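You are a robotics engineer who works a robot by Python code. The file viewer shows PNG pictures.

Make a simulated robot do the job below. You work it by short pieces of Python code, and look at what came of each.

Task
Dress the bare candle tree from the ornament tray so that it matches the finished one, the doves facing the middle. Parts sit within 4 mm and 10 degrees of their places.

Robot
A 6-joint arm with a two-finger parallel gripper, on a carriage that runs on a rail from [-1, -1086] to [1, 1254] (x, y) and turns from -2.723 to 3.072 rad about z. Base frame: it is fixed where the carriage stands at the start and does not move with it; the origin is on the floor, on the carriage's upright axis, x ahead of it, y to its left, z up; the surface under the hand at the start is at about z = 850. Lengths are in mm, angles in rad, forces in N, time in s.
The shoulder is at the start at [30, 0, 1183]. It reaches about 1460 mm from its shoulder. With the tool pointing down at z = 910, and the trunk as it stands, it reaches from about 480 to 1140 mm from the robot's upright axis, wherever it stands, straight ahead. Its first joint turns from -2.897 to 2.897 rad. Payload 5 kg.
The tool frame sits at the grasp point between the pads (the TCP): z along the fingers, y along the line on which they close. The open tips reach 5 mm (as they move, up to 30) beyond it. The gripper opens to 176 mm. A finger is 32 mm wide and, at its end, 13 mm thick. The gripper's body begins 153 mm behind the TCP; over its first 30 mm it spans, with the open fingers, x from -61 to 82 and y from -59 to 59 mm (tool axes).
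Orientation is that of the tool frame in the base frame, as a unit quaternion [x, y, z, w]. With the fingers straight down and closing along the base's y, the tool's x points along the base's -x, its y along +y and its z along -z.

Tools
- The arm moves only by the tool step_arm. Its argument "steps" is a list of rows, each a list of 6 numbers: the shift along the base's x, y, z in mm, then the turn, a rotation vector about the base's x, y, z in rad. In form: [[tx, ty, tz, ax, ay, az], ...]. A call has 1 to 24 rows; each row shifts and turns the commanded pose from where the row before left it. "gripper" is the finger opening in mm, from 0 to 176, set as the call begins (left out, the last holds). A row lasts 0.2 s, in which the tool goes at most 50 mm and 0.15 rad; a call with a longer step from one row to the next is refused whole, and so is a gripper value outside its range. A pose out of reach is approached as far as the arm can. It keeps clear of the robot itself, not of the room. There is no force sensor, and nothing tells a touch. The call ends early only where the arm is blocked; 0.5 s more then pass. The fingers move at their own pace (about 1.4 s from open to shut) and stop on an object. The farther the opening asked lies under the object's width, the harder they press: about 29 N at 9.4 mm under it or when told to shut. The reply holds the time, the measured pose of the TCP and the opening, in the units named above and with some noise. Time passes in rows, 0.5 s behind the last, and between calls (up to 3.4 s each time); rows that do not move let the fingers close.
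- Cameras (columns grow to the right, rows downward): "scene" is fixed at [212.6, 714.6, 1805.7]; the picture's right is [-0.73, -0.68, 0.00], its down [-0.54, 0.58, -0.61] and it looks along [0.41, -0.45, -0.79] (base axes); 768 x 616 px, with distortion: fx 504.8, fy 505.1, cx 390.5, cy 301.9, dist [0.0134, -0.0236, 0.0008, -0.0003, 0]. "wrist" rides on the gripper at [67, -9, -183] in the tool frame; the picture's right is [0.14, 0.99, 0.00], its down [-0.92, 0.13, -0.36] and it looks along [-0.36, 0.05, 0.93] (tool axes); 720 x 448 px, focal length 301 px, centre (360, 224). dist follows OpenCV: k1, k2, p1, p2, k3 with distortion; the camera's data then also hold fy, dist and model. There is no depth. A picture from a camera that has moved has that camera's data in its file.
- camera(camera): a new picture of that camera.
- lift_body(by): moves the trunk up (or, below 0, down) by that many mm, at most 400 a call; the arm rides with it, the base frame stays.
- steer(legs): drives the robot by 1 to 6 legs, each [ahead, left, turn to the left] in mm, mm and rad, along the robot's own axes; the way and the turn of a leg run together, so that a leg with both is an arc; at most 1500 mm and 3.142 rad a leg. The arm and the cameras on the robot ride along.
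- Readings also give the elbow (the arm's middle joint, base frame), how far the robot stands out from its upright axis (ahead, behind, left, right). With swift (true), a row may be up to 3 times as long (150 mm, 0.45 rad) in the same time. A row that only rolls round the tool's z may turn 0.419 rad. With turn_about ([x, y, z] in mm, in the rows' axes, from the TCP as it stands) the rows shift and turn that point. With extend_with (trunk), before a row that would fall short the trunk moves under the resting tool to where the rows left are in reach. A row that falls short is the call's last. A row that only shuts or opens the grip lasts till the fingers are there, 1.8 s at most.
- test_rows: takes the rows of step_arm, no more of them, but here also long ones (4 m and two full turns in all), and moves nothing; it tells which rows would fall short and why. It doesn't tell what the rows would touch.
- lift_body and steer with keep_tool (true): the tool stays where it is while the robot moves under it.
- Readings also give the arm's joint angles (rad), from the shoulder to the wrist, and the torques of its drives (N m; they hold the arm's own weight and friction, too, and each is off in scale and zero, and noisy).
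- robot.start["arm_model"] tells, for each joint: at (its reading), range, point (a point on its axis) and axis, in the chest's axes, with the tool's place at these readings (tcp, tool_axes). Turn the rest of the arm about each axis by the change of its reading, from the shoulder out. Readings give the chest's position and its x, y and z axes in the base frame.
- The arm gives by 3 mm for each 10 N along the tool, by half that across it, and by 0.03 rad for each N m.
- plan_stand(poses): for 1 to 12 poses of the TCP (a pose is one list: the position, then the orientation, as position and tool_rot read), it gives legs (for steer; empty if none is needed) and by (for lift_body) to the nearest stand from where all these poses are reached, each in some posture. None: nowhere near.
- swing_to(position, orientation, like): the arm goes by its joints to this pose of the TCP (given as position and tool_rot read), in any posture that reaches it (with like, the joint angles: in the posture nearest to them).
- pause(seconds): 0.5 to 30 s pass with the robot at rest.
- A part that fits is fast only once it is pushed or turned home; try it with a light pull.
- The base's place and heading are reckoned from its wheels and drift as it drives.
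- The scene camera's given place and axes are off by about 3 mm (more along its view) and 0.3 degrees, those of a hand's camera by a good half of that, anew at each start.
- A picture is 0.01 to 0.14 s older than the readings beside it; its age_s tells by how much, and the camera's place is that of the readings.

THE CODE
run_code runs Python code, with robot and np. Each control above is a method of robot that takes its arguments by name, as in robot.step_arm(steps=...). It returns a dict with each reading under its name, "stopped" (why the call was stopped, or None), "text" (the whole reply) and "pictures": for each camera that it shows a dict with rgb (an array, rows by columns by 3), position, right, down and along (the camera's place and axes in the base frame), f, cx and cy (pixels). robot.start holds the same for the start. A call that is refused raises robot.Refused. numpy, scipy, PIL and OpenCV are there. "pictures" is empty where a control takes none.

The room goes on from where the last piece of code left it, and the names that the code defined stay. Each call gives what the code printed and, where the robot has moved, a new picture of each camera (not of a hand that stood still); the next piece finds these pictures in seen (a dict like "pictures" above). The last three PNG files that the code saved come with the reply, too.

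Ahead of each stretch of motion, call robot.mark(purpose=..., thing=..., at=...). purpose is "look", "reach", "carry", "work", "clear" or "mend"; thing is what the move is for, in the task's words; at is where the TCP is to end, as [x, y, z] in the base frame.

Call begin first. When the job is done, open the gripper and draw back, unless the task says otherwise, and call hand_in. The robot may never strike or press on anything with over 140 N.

Request:
begin()

```text
The code runs in /workdir/runs/start0.
time_s: 0.0
position: [725.2, 174.0, 1235.5]
tool_rot: [-0.001, 1.0, 0.0, -0.001]
grip_width: 176.2
joint angles: [-0.246, 0.389, 0.0, 1.71, 0.0, 1.042, 0.246]
joint torques: [-7.41, -39.94, -0.15, -26.67, -0.09, -0.07, -0.73]
elbow: [309.1, 71.2, 1768.0]
trunk travel left (down, up): [-150.0, 200.0]
robot x, y, heading: [0.2, -1.0, 0.0]
stands out: [788.0, 247.0, 1484.0, 1316.0]
chest position: [-0.8, 0.3, 1181.7]
chest axes: [[1.0, 0.0, 0.0], [0.0, 1.0, 0.0], [0.0, 0.0, 1.0]]
at 0 s; pictures: scene, wrist
```

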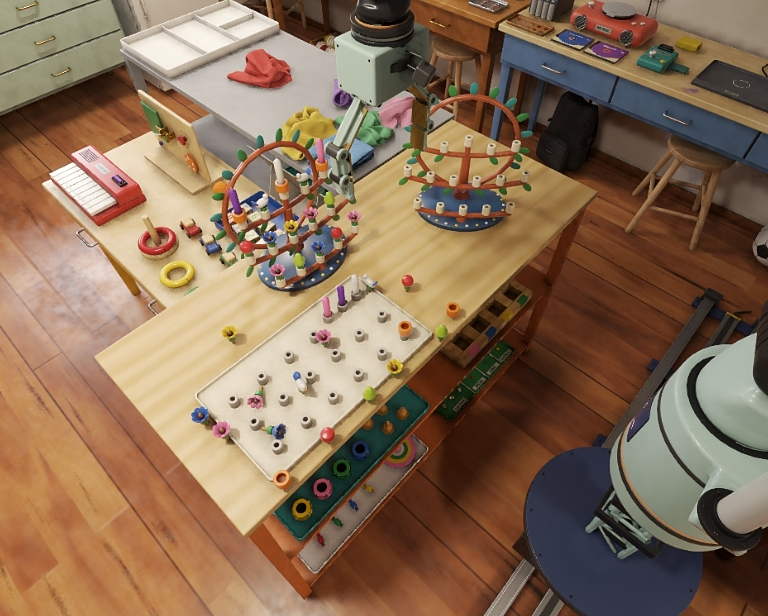

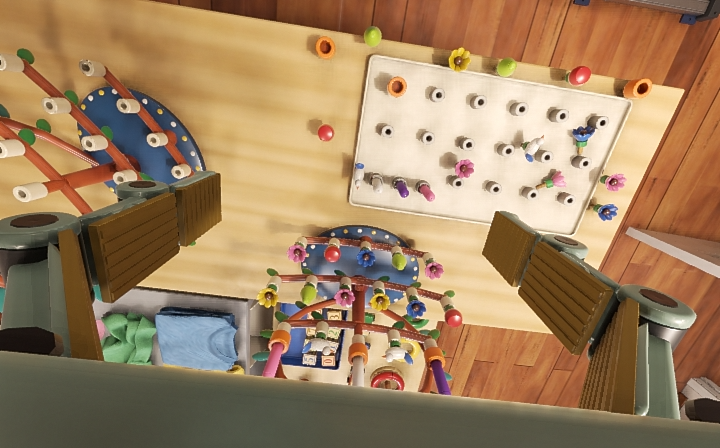

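```python
import numpy as np, cv2
from PIL import Image
S=robot.start
print(S.keys())
print(S['text'] if 'text' in S else '')
print(S['arm_model'])
for k,p in S['pictures'].items():
    print(k,{a:(b if a!='rgb' else b.shape) for a,b in p.items()})
def crop(rgb,x0,y0,x1,y1,s,name):
    im=Image.fromarray(np.asarray(rgb,np.uint8)).crop((x0,y0,x1,y1)).resize((int((x1-x0)*s),int((y1-y0)*s)),Image.LANCZOS)
    im.save(name)
sc=S['pictures']['scene']['rgb']; wr=S['pictures']['wrist']['rgb']
crop(sc,190,120,380,300,6,'a.png')
crop(sc,380,70,560,250,6,'b.png')
crop(sc,170,260,480,510,4,'c.png')
```

```text
dict_keys(['stopped', 'text', 'time_s', 'position', 'tool_rot', 'grip_width', 'joint angles', 'joint torques', 'elbow', 'trunk travel left (down, up)', 'robot x, y, heading', 'stands out', 'chest position', 'chest axes', 'pictures', 'arm_model'])
time_s: 0.0
position: [725.2, 174.0, 1235.5]
tool_rot: [-0.001, 1.0, 0.0, -0.001]
grip_width: 176.2
joint angles: [-0.246, 0.389, 0.0, 1.71, 0.0, 1.042, 0.246]
joint torques: [-7.41, -39.94, -0.15, -26.67, -0.09, -0.07, -0.73]
elbow: [309.1, 71.2, 1768.0]
trunk travel left (down, up): [-150.0, 200.0]
robot x, y, heading: [0.2, -1.0, 0.0]
stands out: [788.0, 247.0, 1484.0, 1316.0]
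chest position: [-0.8, 0.3, 1181.7]
chest axes: [[1.0, 0.0, 0.0], [0.0, 1.0, 0.0], [0.0, 0.0, 1.0]]
{'at': [-0.24557, 0.38956, 0.0, 1.70972, 0.0, 1.04231, 0.24557], 'range': [[-2.86234, 2.86234], [-1.46608, 2.05949], [0.0, 0.0], [0.03491, 2.56563], [-2.86234, 2.86234], [-2.00713, 2.00713], [-3.00197, 3.00197]], 'point': [[30.0, 0.0, -178.0], [30.0, 0.0, 0.0], [101.8, 18.0, 180.3], [309.7, 70.1, 583.8], [457.8, 107.2, 546.8], [725.7, 174.4, 385.5], [725.7, 174.4, 315.5]], 'axis': [[0.0, 0.0, -1.0], [-0.2432, 0.97, 0.0], [0.0, 0.0, 0.0], [-0.2432, 0.97, 0.0], [0.8377, 0.21, -0.5042], [-0.2432, 0.97, 0.0], [0.0, 0.0, -1.0]], 'slides': [False, False, False, False, False, False, False], 'tcp': [725.7, 174.4, 52.5], 'tool_axes': [[-1.0, -0.0001, 0.0], [-0.0001, 1.0, 0.0], [0.0, 0.0, -1.0]]}
scene {'position': array([ 212.6,  714.6, 1805.7]), 'right': array([-0.7317, -0.6817,  0.    ]), 'down': array([-0.5407,  0.5804, -0.6089]), 'along': array([ 0.415 , -0.4455, -0.7933]), 'f': 504.8, 'cx': 390.5, 'cy': 301.9, 'fy': 505.1, 'dist': array([ 0.0134, -0.0236,  0.0008, -0.0003,  0.    ]), 'model': 'radial', 'age_s': 0.044, 'rgb': (616, 768, 3)}
wrist {'position': array([ 659. ,  165.9, 1419.3]), 'right': array([-0.1377,  0.9905,  0.0012]), 'down': array([0.9237, 0.128 , 0.3612]), 'along': array([ 0.3577,  0.0508, -0.9325]), 'f': 301.3, 'cx': 360.0, 'cy': 224.0, 'age_s': 0.043, 'rgb': (448, 720, 3)}
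at 0 s; pictures: a.png, b.png, c.png
```

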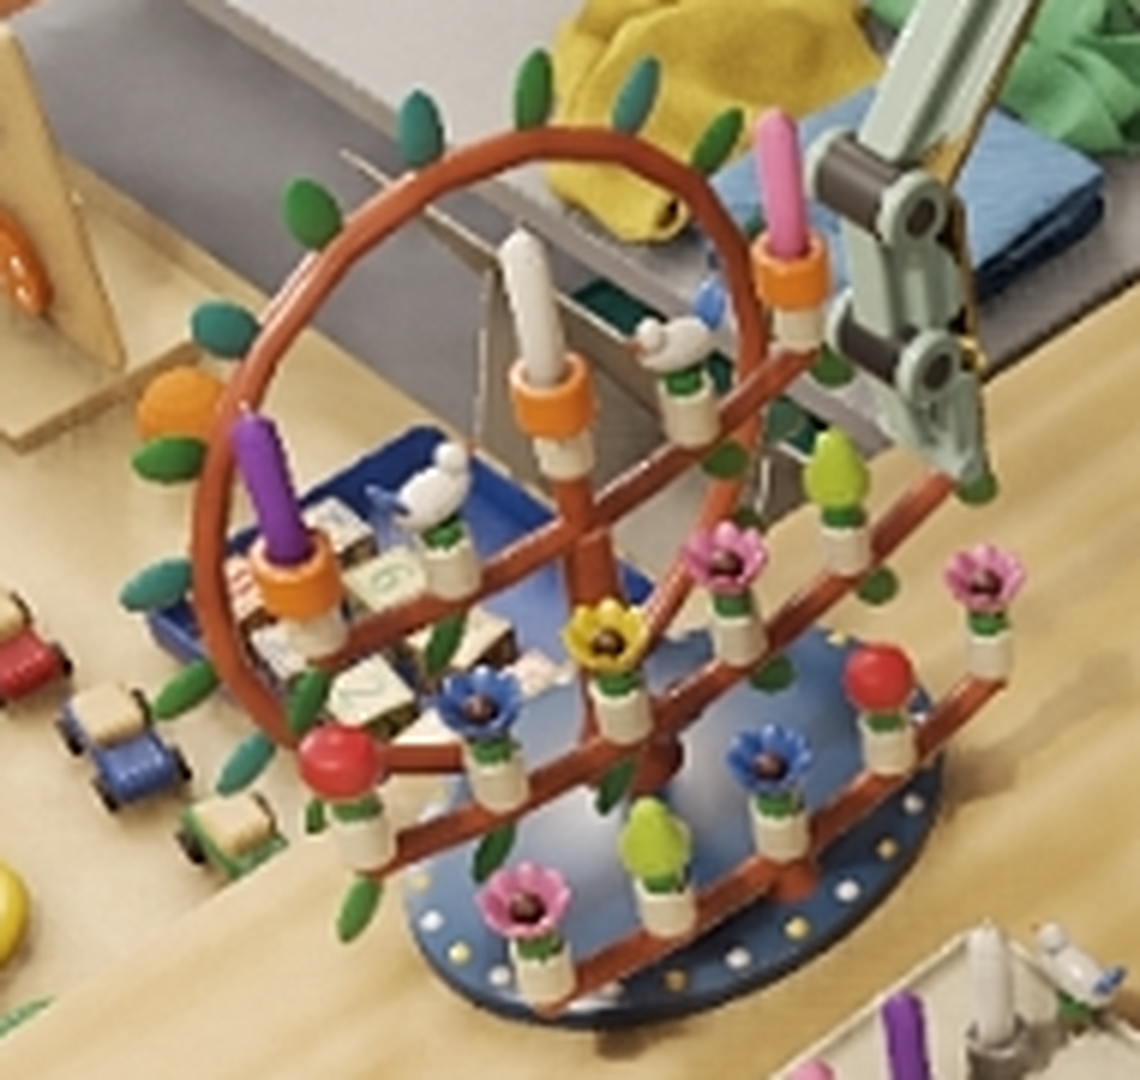

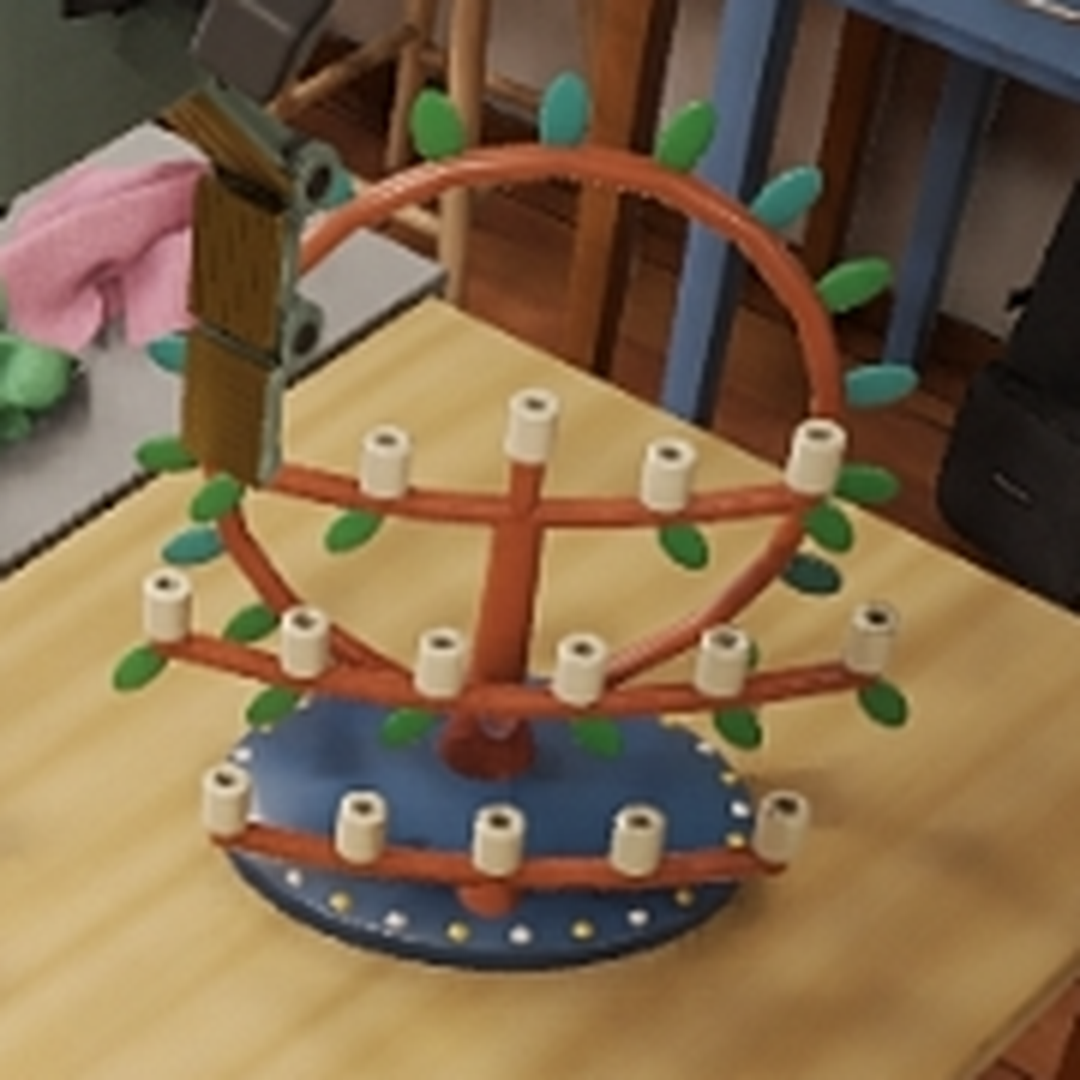

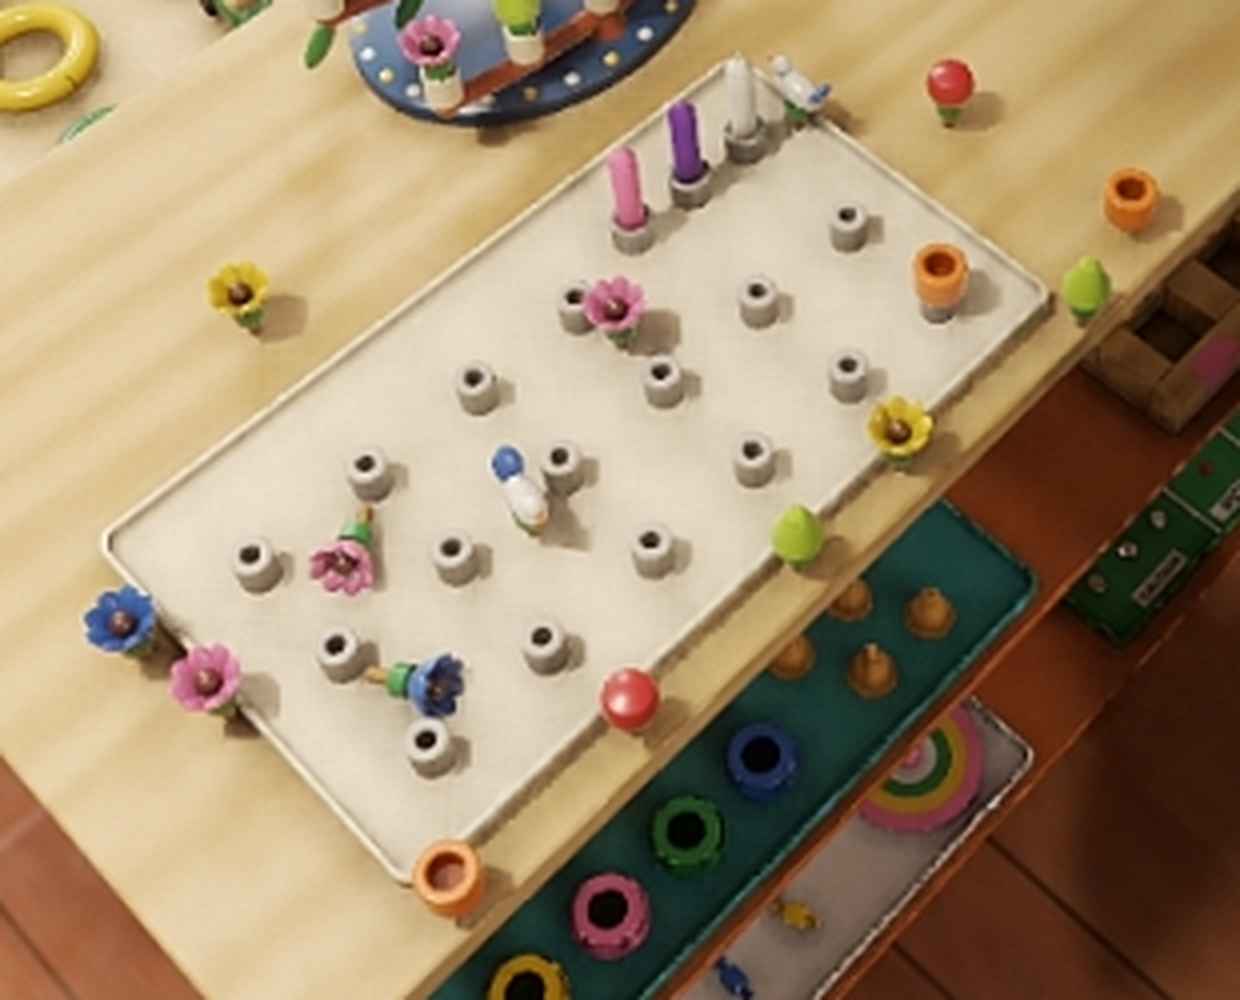

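```python
crop(wr,230,210,480,400,6,'a.png')
crop(wr,300,10,670,240,4,'b.png')
crop(wr,0,30,230,230,6,'c.png')
```

```text
at 0 s; pictures: a.png, b.png, c.png
```

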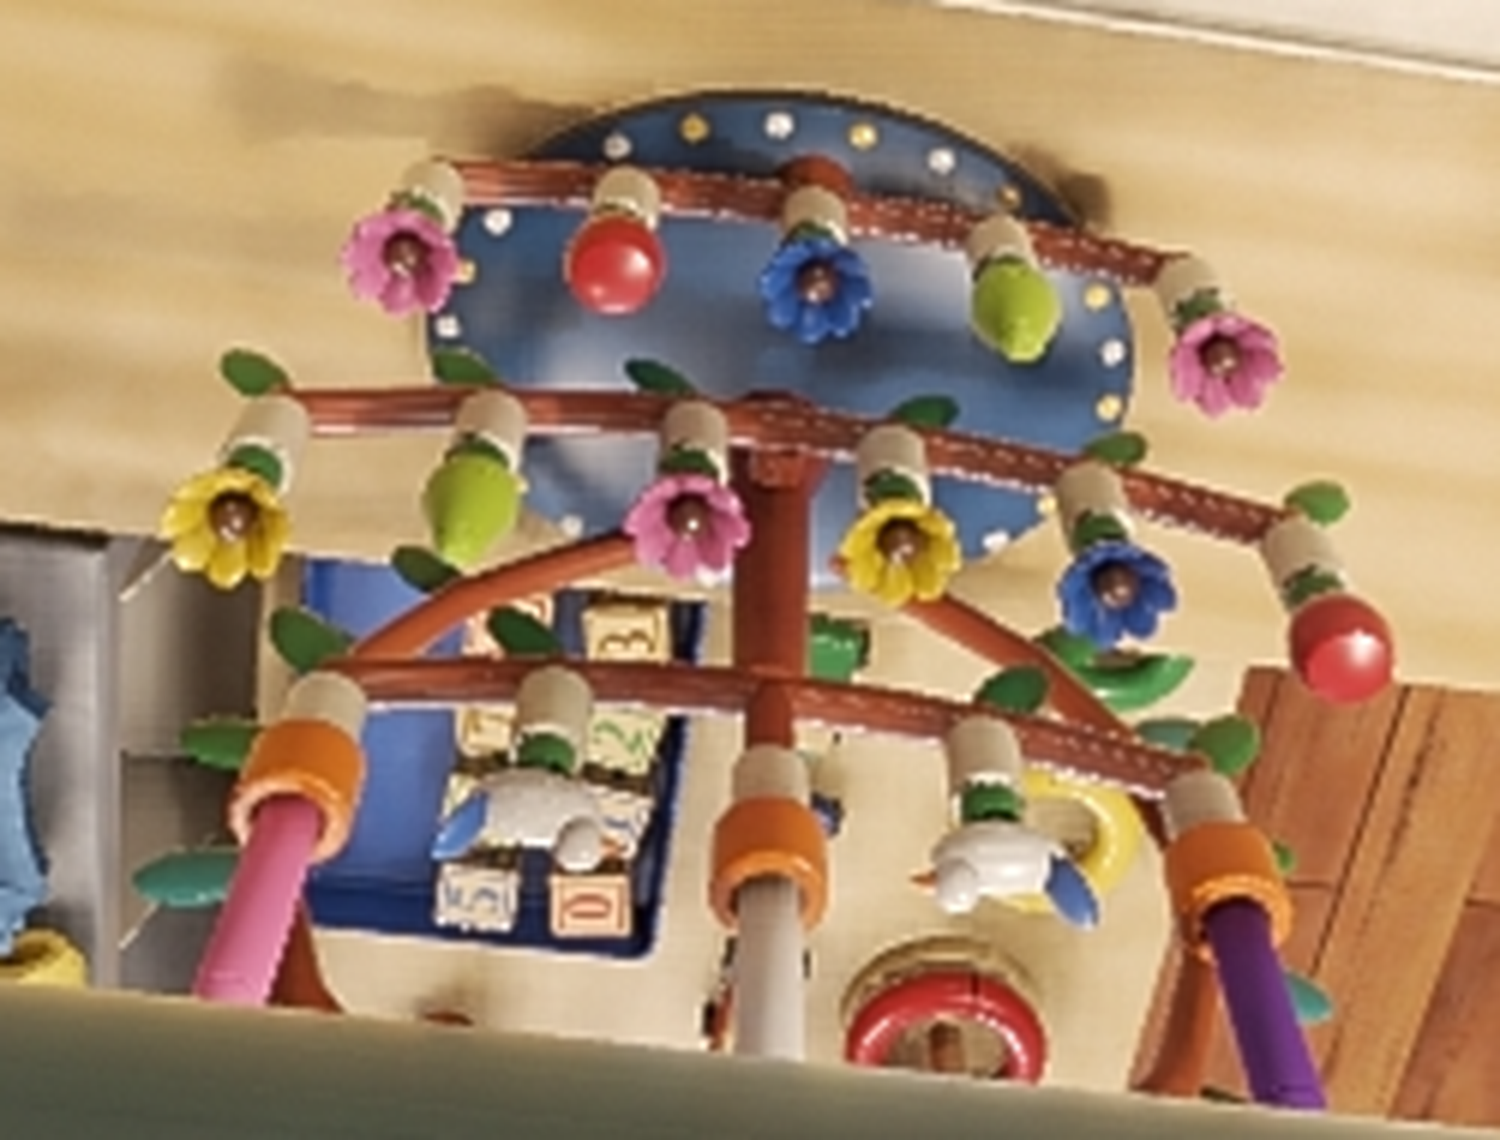

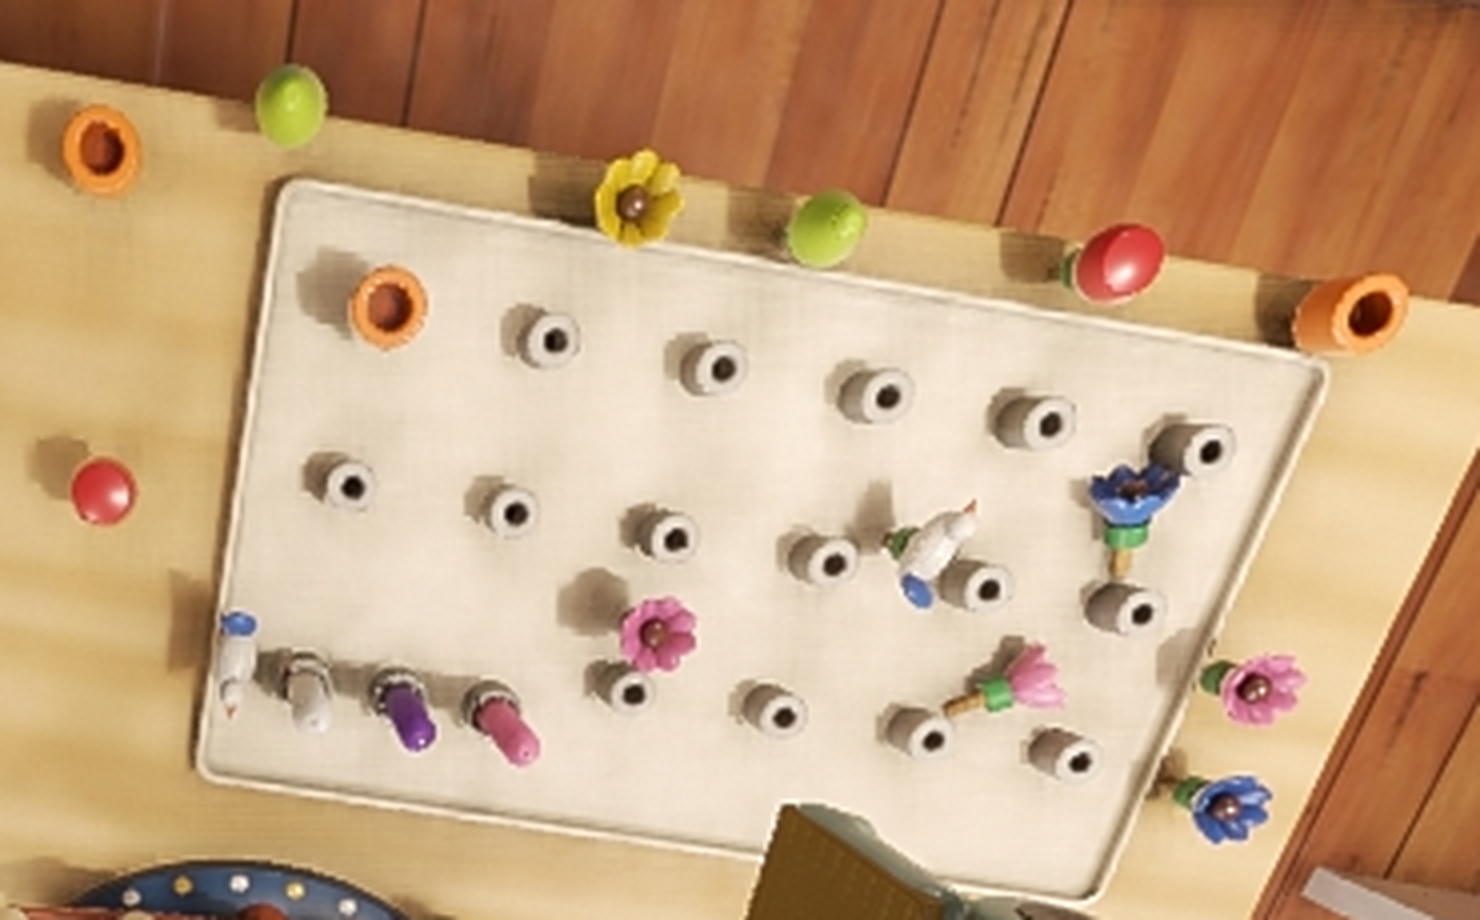

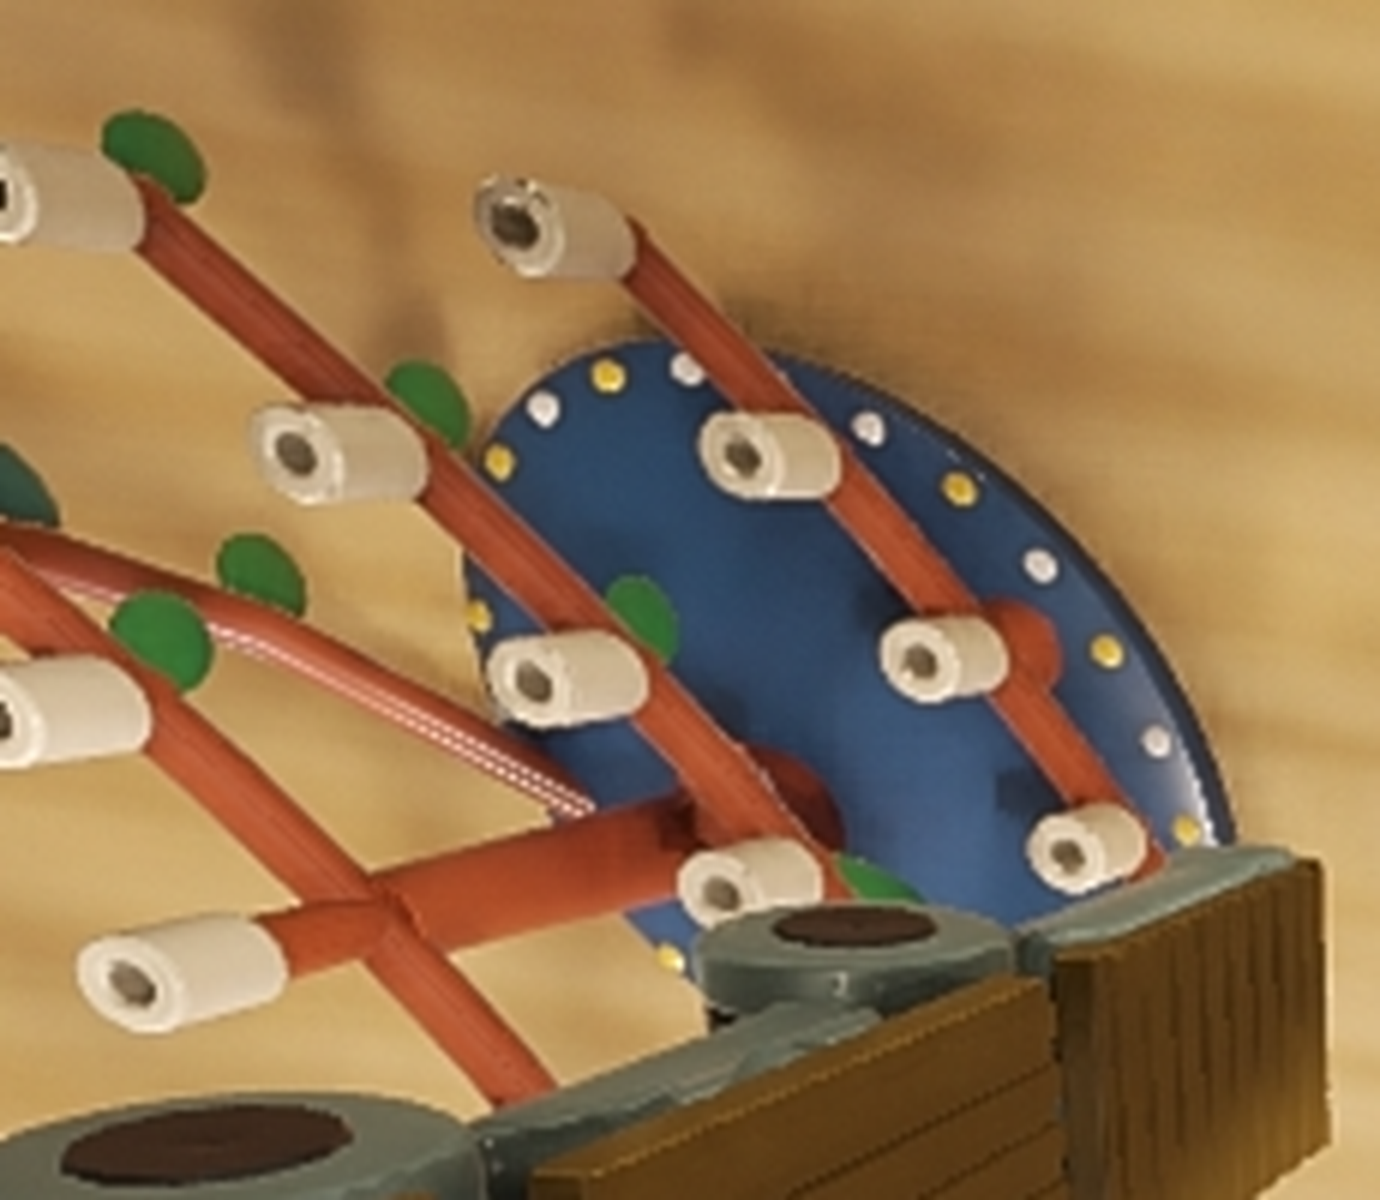

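```python
from scipy.spatial.transform import Rotation as Rot
from scipy.optimize import least_squares
def grab(cam,n=6):
    ps=[robot.camera(camera=cam) for _ in range(n)]
    p=dict(ps[0]['pictures'][cam])
    p['rgb']=np.mean([q['pictures'][cam]['rgb'].astype(float) for q in ps],0)
    for k in ['position','right','down','along']:
        p[k]=np.mean([q['pictures'][cam][k] for q in ps],0)
    p['all']=ps
    return p
sc0=grab('scene',8); wr0=grab('wrist',8)
print(wr0['all'][0].keys()); print(wr0['all'][0]['text'])
for q in wr0['all']: print(q.get('position'),q.get('tool_rot'),q['pictures']['wrist']['position'],q['pictures']['wrist']['along'])
def proj(p,X):
    X=np.atleast_2d(np.asarray(X,float))-p['position']
    x=X@p['right']/(X@p['along']); y=X@p['down']/(X@p['along'])
    if 'dist' in p:
        k1,k2,p1,p2,k3=p['dist']; r2=x*x+y*y; f=1+k1*r2+k2*r2**2+k3*r2**3
        x,y=x*f+2*p1*x*y+p2*(r2+2*x*x), y*f+p1*(r2+2*y*y)+2*p2*x*y
    return np.stack([p['cx']+p['f']*x,p['cy']+p.get('fy',p['f'])*y],-1)
def ray(p,uv):
    x=(uv[0]-p['cx'])/p['f']; y=(uv[1]-p['cy'])/p.get('fy',p['f'])
    if 'dist' in p:
        x,y=cv2.undistortPoints(np.array([[[x,y]]]),np.eye(3),np.array(p['dist']))[0,0]
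    d=p['along']+x*p['right']+y*p['down']; return d/np.linalg.norm(d)
def atz(p,uv,z):
    d=ray(p,uv); return p['position']+d*(z-p['position'][2])/d[2]
def tri(obs):
    A=np.zeros((3,3));b=np.zeros(3)
    for p,uv in obs:
        d=ray(p,uv);M=np.eye(3)-np.outer(d,d);A+=M;b+=M@p['position']
    X=np.linalg.solve(A,b)
    return X,[np.round(proj(p,X)[0]-uv,1) for p,uv in obs]
np.set_printoptions(precision=2,suppress=True,linewidth=160)
# crop coords -> pixel (continuous coords, pixel centre at +0.5)
A=lambda u,v:np.array([190+u/6,120+v/6]); B=lambda u,v:np.array([380+u/6,70+v/6]); C=lambda u,v:np.array([170+u/4,260+v/4])
WA=lambda u,v:np.array([230+u/6,210+v/6]); WB=lambda u,v:np.array([300+u/4,10+v/4]); WC=lambda u,v:np.array([u/6,30+v/6])
pairs={'tray1':(C(848,213),WB(353,486)),'tray2':(C(757,289),WB(517,513)),'tray3':(C(847,364),WB(556,341)),'tray4':(C(426,740),WB(1211,452)),'tray5':(C(251,555),WB(1080,762)),'tray6':(C(474,377),WB(786,717)),
'L5':(B(786,806),WC(515,226)),'L4':(B(640,819),WC(742,457)),'L3':(B(500,818),WC(920,660)),'L2':(B(363,805),WC(1068,855)),
'M5':(B(726,639),WC(293,454)),'M4':(B(582,647),WC(533,681)),'M3':(B(442,641),WC(718,893)),'T3':(B(535,403),WC(132,982)),
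'fpink1':(A(527,905),WA(1220,355)),'fblue':(A(768,765),WA(817,282)),'fpink5':(A(984,582),WA(402,256)),'fapple4':(A(879,677),WA(615,265)),'fapple1':(A(340,762),WA(1340,648)),
'fmblue':(A(478,710),WA(1115,585)),'fmy':(A(606,643),WA(900,543)),'fmp':(A(727,565),WA(690,515)),
'apple1':(C(950,82),WB(103,491)),'apple2':(C(630,697),WB(1120,263)),'yel1':(C(898,430),WB(636,204)),'pink1':(C(615,308),WB(655,633)),'pink2':(C(206,682),WB(1255,689)),'blue1':(C(121,622),WB(1226,807)),
'cupT':(C(940,262),WB(390,307)),'cup1':(C(1131,186),WB(102,148)),'cup2':(C(449,866),WB(1371,314)),
'pear1':(C(1087,288),WB(291,106)),'pear2':(C(797,535),WB(826,229)),'cw':(C(738,62),WB(315,718)),'cv':(C(682,107),WB(420,738)),'cp':(C(622,153),WB(523,752))}
P0={}
for k,(a,b) in pairs.items():
    X,r=tri([(sc0,a),(wr0,b)]);P0[k]=X;print(k,X,r)
```

```text
dict_keys(['stopped', 'text', 'taken', 'pictures'])
taken
None None [ 659.   165.9 1419.3] [ 0.3577  0.0508 -0.9325]
None None [ 659.   165.9 1419.3] [ 0.3577  0.0508 -0.9325]
None None [ 659.   165.9 1419.3] [ 0.3577  0.0508 -0.9325]
None None [ 659.   165.9 1419.3] [ 0.3577  0.0508 -0.9325]
None None [ 659.   165.9 1419.3] [ 0.3577  0.0508 -0.9325]
None None [ 659.   165.9 1419.3] [ 0.3577  0.0508 -0.9325]
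None None [ 659.   165.9 1419.3] [ 0.3577  0.0508 -0.9325]
None None [ 659.   165.9 1419.3] [ 0.3577  0.0508 -0.9325]
tray1 [693.69 222.91 865.99] [array([1.2, 0.2]), array([0.7, 1.5])]
tray2 [694.66 296.53 866.5 ] [array([1. , 0.3]), array([0.5, 1.2])]
tray3 [623.78 297.57 866.59] [array([1.2, 0.2]), array([0.6, 1.4])]
tray4 [626.9  589.8  866.67] [array([0.6, 0.2]), array([0.2, 0.6])]
tray5 [769.31 588.37 865.61] [array([0.4, 0.3]), array([0.1, 0.5])]
tray6 [767.44 442.22 865.85] [array([0.5, 0.3]), array([0.2, 0.7])]
L5 [ 662.56 -233.12  923.47] [array([ 1.8, -1.3]), array([4.8, 2.1])]
L4 [ 710.68 -196.61  909.59] [array([ 1.8, -1. ]), array([3.9, 2. ])]
L3 [ 758.57 -160.41  903.69] [array([ 1.8, -0.7]), array([3.2, 2. ])]
L2 [ 809.1  -126.92  901.08] [array([ 1.7, -0.3]), array([2.3, 1.9])]
M5 [ 716.95 -249.93  974.16] [array([ 1.7, -1.5]), array([5.7, 1.7])]
M4 [ 764.46 -214.12  964.08] [array([ 1.9, -1.2]), array([4.9, 1.8])]
M3 [ 815.86 -184.05  955.85] [array([ 2.1, -0.9]), array([4.2, 2.1])]
T3 [ 815.99 -228.29 1055.65] [array([ 1.7, -1.7]), array([6.8, 0.8])]
fpink1 [913.4  336.74 938.15] [array([0.3, 0.3]), array([0.1, 0.5])]
fblue [916.41 214.19 918.03] [array([0.5, 0.3]), array([0.2, 0.7])]
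fpink5 [919.61  87.86 929.06] [array([0.6, 0.4]), array([0.3, 0.9])]
fapple4 [917.46 151.52 921.34] [array([0.5, 0.3]), array([0.2, 0.7])]
fapple1 [ 965.02  367.6  1003.53] [array([-0.,  0.]), array([-0.,  0.])]
fmblue [966.79 307.07 984.06] [array([0.1, 0.1]), array([-0. ,  0.1])]
fmy [968.22 244.95 973.89] [array([0.1, 0.1]), array([0. , 0.2])]
fmp [967.51 182.85 973.23] [array([0.1, 0.1]), array([0. , 0.2])]
apple1 [710.32 115.63 876.57] [array([1.4, 0.1]), array([1. , 1.7])]
apple2 [564.75 511.37 882.05] [array([0.9, 0.2]), array([0.3, 1. ])]
yel1 [570.97 314.36 879.09] [array([1. , 0.1]), array([0.5, 1.3])]
pink1 [735.59 365.29 881.06] [array([0.8, 0.3]), array([0.3, 0.9])]
pink2 [722.67 645.26 877.65] [array([0.5, 0.3]), array([0.2, 0.6])]
blue1 [778.41 655.44 878.99] [array([0.5, 0.3]), array([0.2, 0.5])]
cupT [622.27 223.73 887.92] [array([1.3, 0.1]), array([0.8, 1.6])]
cup1 [581.62 103.36 878.75] [array([ 1.5, -0.2]), array([1.4, 2.1])]
cup2 [567.41 622.22 879.17] [array([0.5, 0.2]), array([0.2, 0.6])]
pear1 [556.48 174.07 875.69] [array([ 1.4, -0.1]), array([1.1, 1.9])]
pear2 [568.44 393.2  875.85] [array([1. , 0.2]), array([0.4, 1.2])]
cw [785.8  217.27 920.88] [array([1.1, 0.4]), array([0.5, 1.4])]
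cv [787.15 262.47 920.07] [array([0.4, 0.2]), array([0.2, 0.6])]
cp [787.51 307.78 919.78] [array([0.5, 0.3]), array([0.2, 0.7])]
at 0 s; pictures: none, as the robot has not moved
```

```python
crop(sc0['rgb'],190,120,380,300,6,'a.png')
crop(sc0['rgb'],380,70,560,250,6,'b.png')
crop(sc0['rgb'],310,0,460,220,5,'c.png')
hA=[(570,143),(480,160),(400,205),(320,275),(260,365),(220,460),(205,550),(220,640),(260,710),(420,758),(660,160),(710,205),(740,270),(750,350),(735,480),(690,560),(650,625)]
hB=[(560,162),(470,168),(380,200),(310,250),(660,182),(740,228),(800,300),(825,380),(810,510),(760,575),(690,640),(620,680),(230,525),(275,600),(340,650)]
hWA=[(360,650),(450,600),(600,545),(930,610),(1050,680),(1120,740)]
hWC=[(50,565),(200,615),(400,705),(580,795)]
def treeX(T,loc): # T=(x,y,yaw): origin under L3; loc=(back,left,z)
    c,s=np.cos(T[2]),np.sin(T[2]); loc=np.atleast_2d(loc)
    return np.stack([T[0]+c*loc[:,0]-s*loc[:,1],T[1]+s*loc[:,0]+c*loc[:,1],loc[:,2]],-1)
TF=np.array([916.5,214,0.02]); TB=np.array([758.6,-160.4,np.radians(-54)])
def res(x):
    d,h,R,Rz=x; th=np.linspace(0,2*np.pi,1500); loc=np.stack([d+0*th,R*np.cos(th),h+Rz*np.sin(th)],-1); out=[]
    for p,T,pts,f in [(sc0,TF,hA,A),(sc0,TB,hB,B),(wr0,TF,hWA,WA),(wr0,TB,hWC,WC)]:
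        uv=proj(p,treeX(T,loc))
        for q in pts: out.append(np.min(np.linalg.norm(uv-f(*q),axis=1))*(1 if p is sc0 else .4))
    return out
r=least_squares(res,[110,1060,135,135],diff_step=1e-3);print(r.x,np.round(r.fun,1))
for k,(a,b) in {'cupP':(A(792,255),WA(290,812)),'cupW':(A(548,375),WA(770,890)),'cupV':(A(293,560),WA(1240,912)),'doveLhead':(A(450,460),WA(955,890)),'doveRhead':(A(652,333),WA(578,845)),'doveLbody':(A(435,497),WA(995,858)),'doveRbody':(A(682,343),WA(535,808)),'doveRtail':(A(710,305),WA(462,825))}.items():
    print(k,*tri([(sc0,a),(wr0,b)]))
```

```text
[151.3  985.   135.11 136.9 ] [0.2 0.2 0.6 0.2 0.2 0.3 0.7 0.3 0.1 1.1 1.8 1.8 1.4 1.  1.9 0.4 0.9 0.3 1.3 2.  2.5 0.6 1.8 3.2 4.4 3.8 4.4 2.5 0.3 4.5 4.1 2.8 2.3 1.2 1.2 0.8 0.7 0.4 2.8
 3.1 2.9 0.8]
cupP [1026.2    86.03 1040.51] [array([-0.3, -0.4]), array([ 0.1, -0.9])]
cupW [1018.95  213.75 1058.63] [array([-0.,  0.]), array([-0. , -0.1])]
cupV [1014.24  338.39 1052.49] [array([-0.3, -0.4]), array([-0.1, -0.7])]
doveLhead [1019.94  263.33 1049.05] [array([-0.4, -0.5]), array([-0., -1.])]
doveRhead [1020.34  163.02 1048.49] [array([-0.1, -0.1]), array([ 0. , -0.3])]
doveLbody [1017.3   274.69 1039.46] [array([-0.3, -0.4]), array([-0. , -0.7])]
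doveRbody [1020.21  150.21 1036.66] [array([-0.2, -0.2]), array([ 0. , -0.6])]
doveRtail [1022.98  131.83 1042.88] [array([-0.2, -0.2]), array([ 0. , -0.4])]
at 0 s; pictures: a.png, b.png, c.png
```

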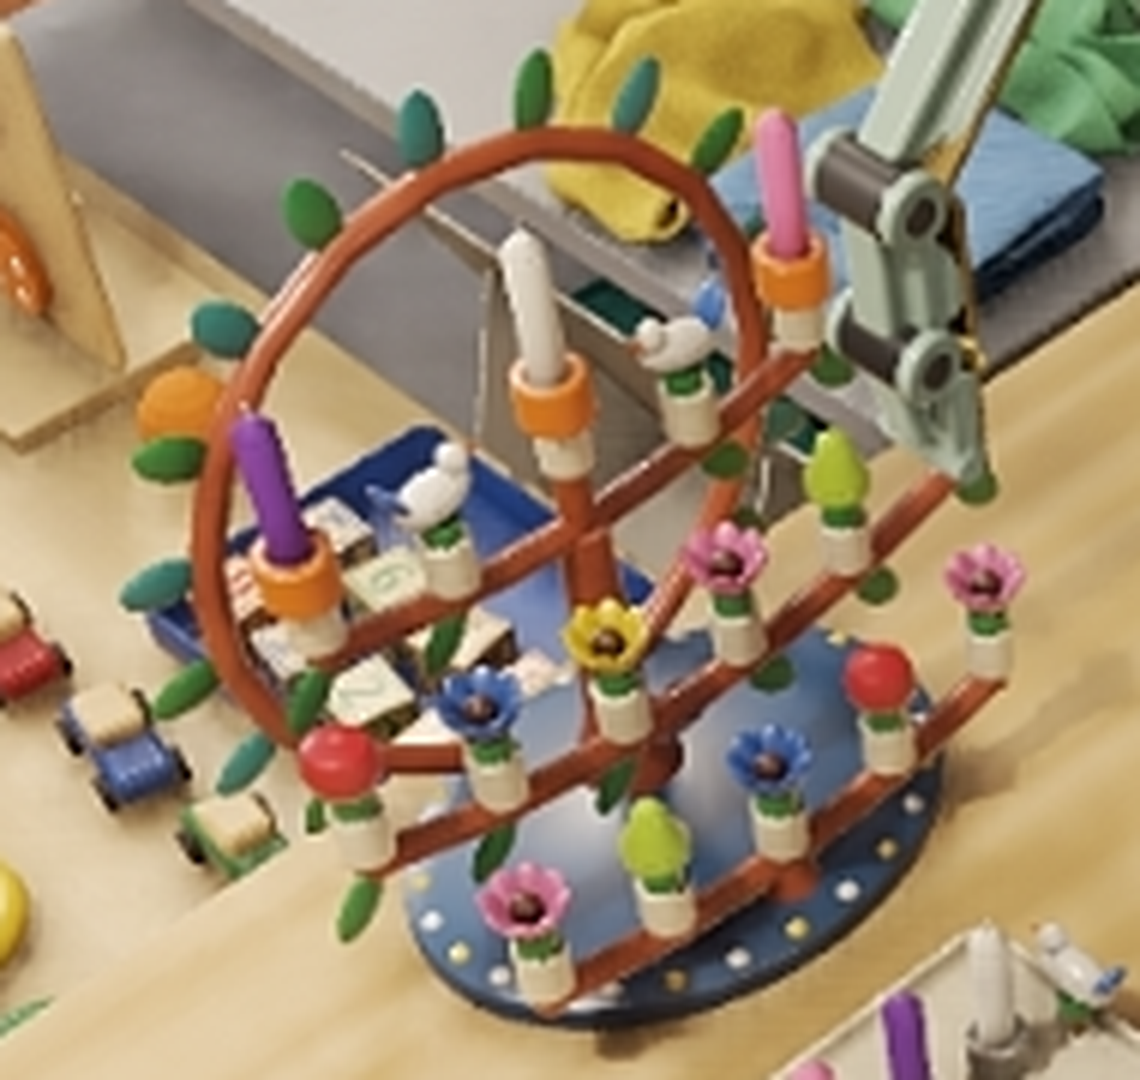

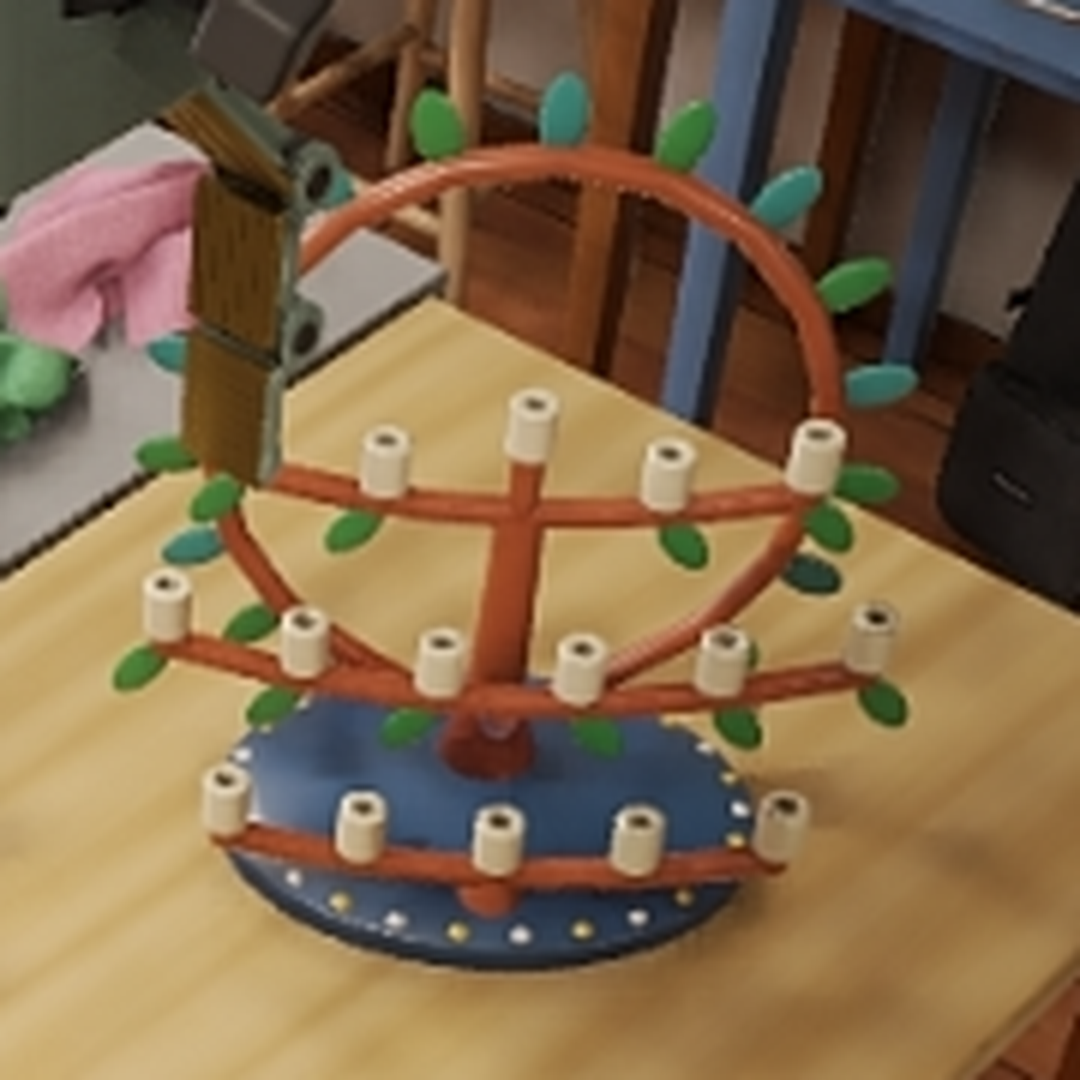

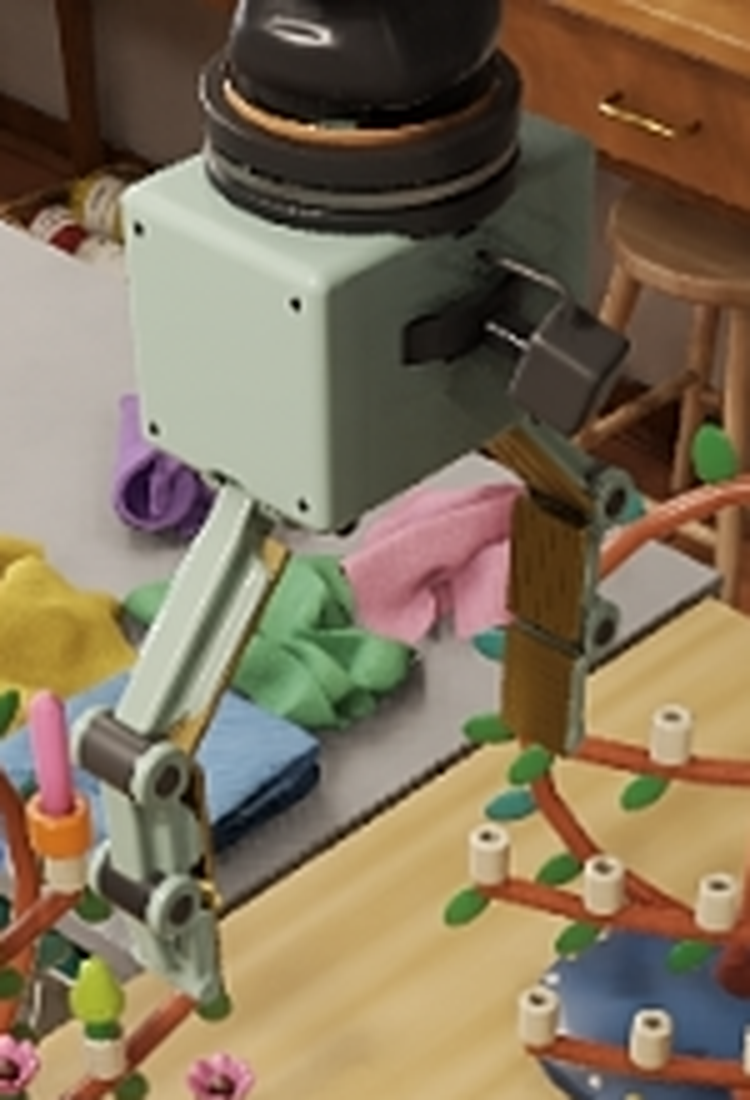

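```python
G=lambda u,v:np.array([310+u/5,v/5])
def atplane(p,uv,n,d):
    r=ray(p,uv); n=np.array(n,float); return p['position']+r*(d-n@p['position'])/(n@r)
tcp0=np.array([725.5,174.4,1235.5])
for k,uv in {'Lj1':(172,902),'Lj2':(165,776),'Ltip':(215,1000),'Rj1':(601,630),'Rj2':(616,495),'Rtip':(570,755),'Lroot':(255,500)}.items():
    print(k,atplane(sc0,G(*uv),[1,0,0],725.5-18)-tcp0)
AM=S['arm_model']; q0=np.array(AM['at']); PT=np.array(AM['point']); AX=np.array(AM['axis']); RNG=np.array(AM['range'])
R0=np.array(AM['tool_axes']).T; T0=np.array(AM['tcp'])
def fk(q,chest=np.array([-0.8,0.3,1181.7])):
    R=np.eye(3);t=np.zeros(3);pts=[]
    for i in range(7):
        pts.append(R@PT[i]+t+chest)
        if i==2: continue
        Ri=Rot.from_rotvec(AX[i]/np.linalg.norm(AX[i])*(q[i]-q0[i])).as_matrix()
        t=R@(PT[i]-Ri@PT[i])+t; R=R@Ri
    return R@T0+t+chest,R@R0,pts
def ik(p,R,qi,chest=np.array([-0.8,0.3,1181.7])):
    def f(x):
        q=np.insert(x,2,0);pp,RR,_=fk(q,chest)
        return np.r_[pp-p,300*Rot.from_matrix(RR@R.T).as_rotvec()]
    r=least_squares(f,np.delete(qi,2));return np.insert(r.x,2,0),np.abs(r.fun).max()
def toolR(az,tilt):
    a,t=np.radians(az),np.radians(tilt);f=np.array([np.cos(a),np.sin(a),0]);Z=np.array([0,0,1.])
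    z=f*np.sin(t)-Z*np.cos(t);x=-f*np.cos(t)-Z*np.sin(t);return np.stack([x,np.cross(z,x),z],1)
for nm,g,az,t in [('cupT',[622,224,877],-54,30),('T3',[820,-240,1050],-54,30),('L1',[858,-88,925],-54,30),('L5',[660,-233,925],-54,30),('M1',[915,-110,990],-54,30),('M6',[665,-290,990],-54,30),('cup2',[567,622,870],-54,30),('blue1',[778,655,880],0,30),('blue1',[778,655,880],-30,30),('pear1',[556,174,875],-54,30),('cw',[786,217,905],-54,30),('cw',[786,217,905],0,30),('dove',[870,-205,1035],36,0),('dove',[870,-205,1035],-144,0)]:
    R=toolR(az,t);q,e=ik(np.array(g)-20*R[:,2],R,q0);print(nm,az,t,q,round(e,2))
```

```text
Lj1 [-18.   117.25  46.94]
Lj2 [-18.   115.47  94.03]
Ltip [-18.   102.15  -3.48]
Rj1 [-18.   -95.68  42.96]
Rj2 [-18.   -98.74  93.84]
Rtip [-18.   -82.32  -2.98]
Lroot [-18.    71.81 166.11]
cupT -54 30 [-0.64  0.74  0.    2.2  -1.21  0.56  2.74] 0.0
T3 -54 30 [ 0.14  0.56  0.    1.96 -1.01  0.44  1.69] 0.0
L1 -54 30 [-0.08  0.74  0.    1.93 -1.21  0.47  2.12] 0.0
L5 -54 30 [ 0.17  0.61  0.    2.36  1.04 -0.42 -0.29] 0.0
M1 -54 30 [-0.04  0.72  0.    1.77 -0.94  0.54  1.78] 0.0
M6 -54 30 [ 0.27  0.51  0.    2.3   1.29 -0.33 -0.67] 0.0
cup2 -54 30 [-1.05  0.95  0.    1.53 -0.58  0.98  2.41] 0.0
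blue1 0 30 [-0.85  0.93  0.    1.56  2.18 -0.48 -1.46] 0.0
blue1 -30 30 [-0.89  1.03  0.    1.3  -0.71  0.86  1.91] 0.0
pear1 -54 30 [-0.64  0.7   0.    2.38  1.69 -0.53 -0.12] 0.0
cw -54 30 [-0.5   0.79  0.    1.88 -0.97  0.64  2.29] 0.0
cw 0 30 [-0.36  0.69  0.    2.18  0.67 -0.28 -0.34] 0.0
dove 36 0 [ 0.24  0.73  0.    1.5  -0.    0.92 -0.87] 0.0
dove -144 0 [ 0.24  0.73  0.    1.5  -0.    0.92  2.27] 0.0
at 0 s; pictures: none, as the robot has not moved
```

```python
def ikp(p,R,chest):
    best=None
    for qi in [q0,np.array([0,0.7,0,2,-1,0.6,1.7]),np.array([-0.6,0.7,0,2,0.5,0.6,0.])]:
        q,e=ik(p,R,qi,chest)
        if q[5]<0: q[5]*=-1;q[4]+=np.pi;q[6]+=np.pi
        q[[4,6]]=(q[[4,6]]+np.pi)%(2*np.pi)-np.pi
        if e<1: return q
cases=[('cupT',[622,224,877],-54,30),('T3',[820,-240,1050],-54,30),('L1',[858,-88,925],-54,30),('L5',[660,-233,925],-54,30),('M1',[915,-110,990],-54,30),('M6',[665,-290,990],-54,30),('cup2',[567,622,870],-54,30),('blue1',[778,655,880],0,30),('blue1',[778,655,880],-80,30),('pear1',[556,174,875],-54,30),('cup1',[581,103,870],-54,30),('cw',[786,217,905],-54,30),('cw',[786,217,905],0,30),('lyingblue',[660,560,868],0,30),('lyingpink',[755,540,868],-70,30)]
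for dz in [0,-140]:
    print(dz)
    for nm,g,az,t in cases:
        R=toolR(az,t);print(nm,az,t,ikp(np.array(g)-20*R[:,2],R,np.array([-0.8,0.3,1181.7+dz])))
```

```text
0
cupT -54 30 [-0.64  0.74  0.    2.2  -1.21  0.56  2.74]
T3 -54 30 [ 0.14  0.56  0.    1.96 -1.01  0.44  1.69]
L1 -54 30 [-0.08  0.74  0.    1.93 -1.21  0.47  2.12]
L5 -54 30 [ 0.17  0.61  0.    2.36 -2.11  0.42  2.85]
M1 -54 30 [-0.04  0.72  0.    1.77 -0.94  0.54  1.78]
M6 -54 30 [ 0.27  0.51  0.    2.3  -1.85  0.33  2.47]
cup2 -54 30 [-1.05  0.95  0.    1.53 -0.58  0.98  2.41]
blue1 0 30 [-0.85  0.93  0.    1.56 -0.96  0.48  1.68]
blue1 -80 30 [-0.86  1.31  0.    0.61 -0.4   1.57  2.32]
pear1 -54 30 [-0.64  0.7   0.    2.38 -1.45  0.53  3.02]
cup1 -54 30 [-0.5   0.71  0.    2.41 -1.67  0.52  3.11]
cw -54 30 [-0.5   0.79  0.    1.88 -0.97  0.64  2.29]
cw 0 30 [-0.36  0.69  0.    2.18 -2.47  0.28  2.8 ]
lyingblue 0 30 [-0.89  0.82  0.    1.94 -1.5   0.4   2.31]
lyingpink -70 30 [-0.81  1.07  0.    1.24 -0.51  1.14  2.33]
-140
cupT -54 30 [-0.64  0.52  0.    2.16 -0.9   0.69  2.36]
T3 -54 30 [ 0.14  0.41  0.    1.84 -0.67  0.61  1.31]
L1 -54 30 [-0.08  0.57  0.    1.87 -0.88  0.59  1.74]
L5 -54 30 [ 0.17  0.38  0.    2.29 -1.36  0.36  2.05]
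M1 -54 30 [-0.04  0.58  0.    1.69 -0.7   0.7   1.49]
M6 -54 30 [ 0.27  0.3   0.    2.2  -1.01  0.38  1.57]
cup2 -54 30 [-1.05  0.81  0.    1.5  -0.53  1.13  2.3 ]
blue1 0 30 [-0.85  0.79  0.    1.52 -0.73  0.6   1.42]
blue1 -80 30 [-0.86  1.22  0.    0.53 -0.4   1.73  2.26]
pear1 -54 30 [-0.64  0.45  0.    2.34 -1.02  0.63  2.51]
cup1 -54 30 [-0.5   0.45  0.    2.38 -1.17  0.57  2.53]
cw -54 30 [-0.5   0.62  0.    1.84 -0.78  0.78  2.04]
cw 0 30 [-0.36  0.49  0.    2.13 -1.4   0.18  1.71]
lyingblue 0 30 [-0.89  0.63  0.    1.92 -1.05  0.46  1.82]
lyingpink -70 30 [-0.81  0.94  0.    1.21 -0.48  1.29  2.24]
at 0 s; pictures: none, as the robot has not moved
```

```python
robot.mark(purpose="reach",thing="candle cup",at=[617,231,894])
r=robot.lift_body(by=-135)
print(r['text'])
wr1=grab('wrist',4); sc1=grab('scene',2)
print({k:wr1[k] for k in ['position','right','down','along']})
```

```text
time_s: 2.2
position: [726.3, 174.4, 1101.0]
tool_rot: [-0.001, 1.0, 0.0, -0.001]
grip_width: 176.2
joint angles: [-0.246, 0.389, 0.0, 1.709, 0.0, 1.042, 0.246]
joint torques: [-5.94, -39.67, 2.25, -27.36, -0.17, -0.14, -0.78]
elbow: [309.4, 71.8, 1632.9]
trunk travel left (down, up): [-15.0, 335.0]
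robot x, y, heading: [0.2, -1.0, 0.0]
stands out: [788.0, 247.0, 1484.0, 1316.0]
chest position: [0.4, -0.6, 1047.7]
chest axes: [[1.0, 0.0, 0.0], [0.0, 1.0, 0.0], [0.0, 0.0, 1.0]]
{'position': array([ 659. ,  166.6, 1285.1]), 'right': array([-0.14,  0.99,  0.  ]), 'down': array([0.92, 0.13, 0.36]), 'along': array([ 0.36,  0.05, -0.93])}
at 2 s; pictures: scene, wrist
```

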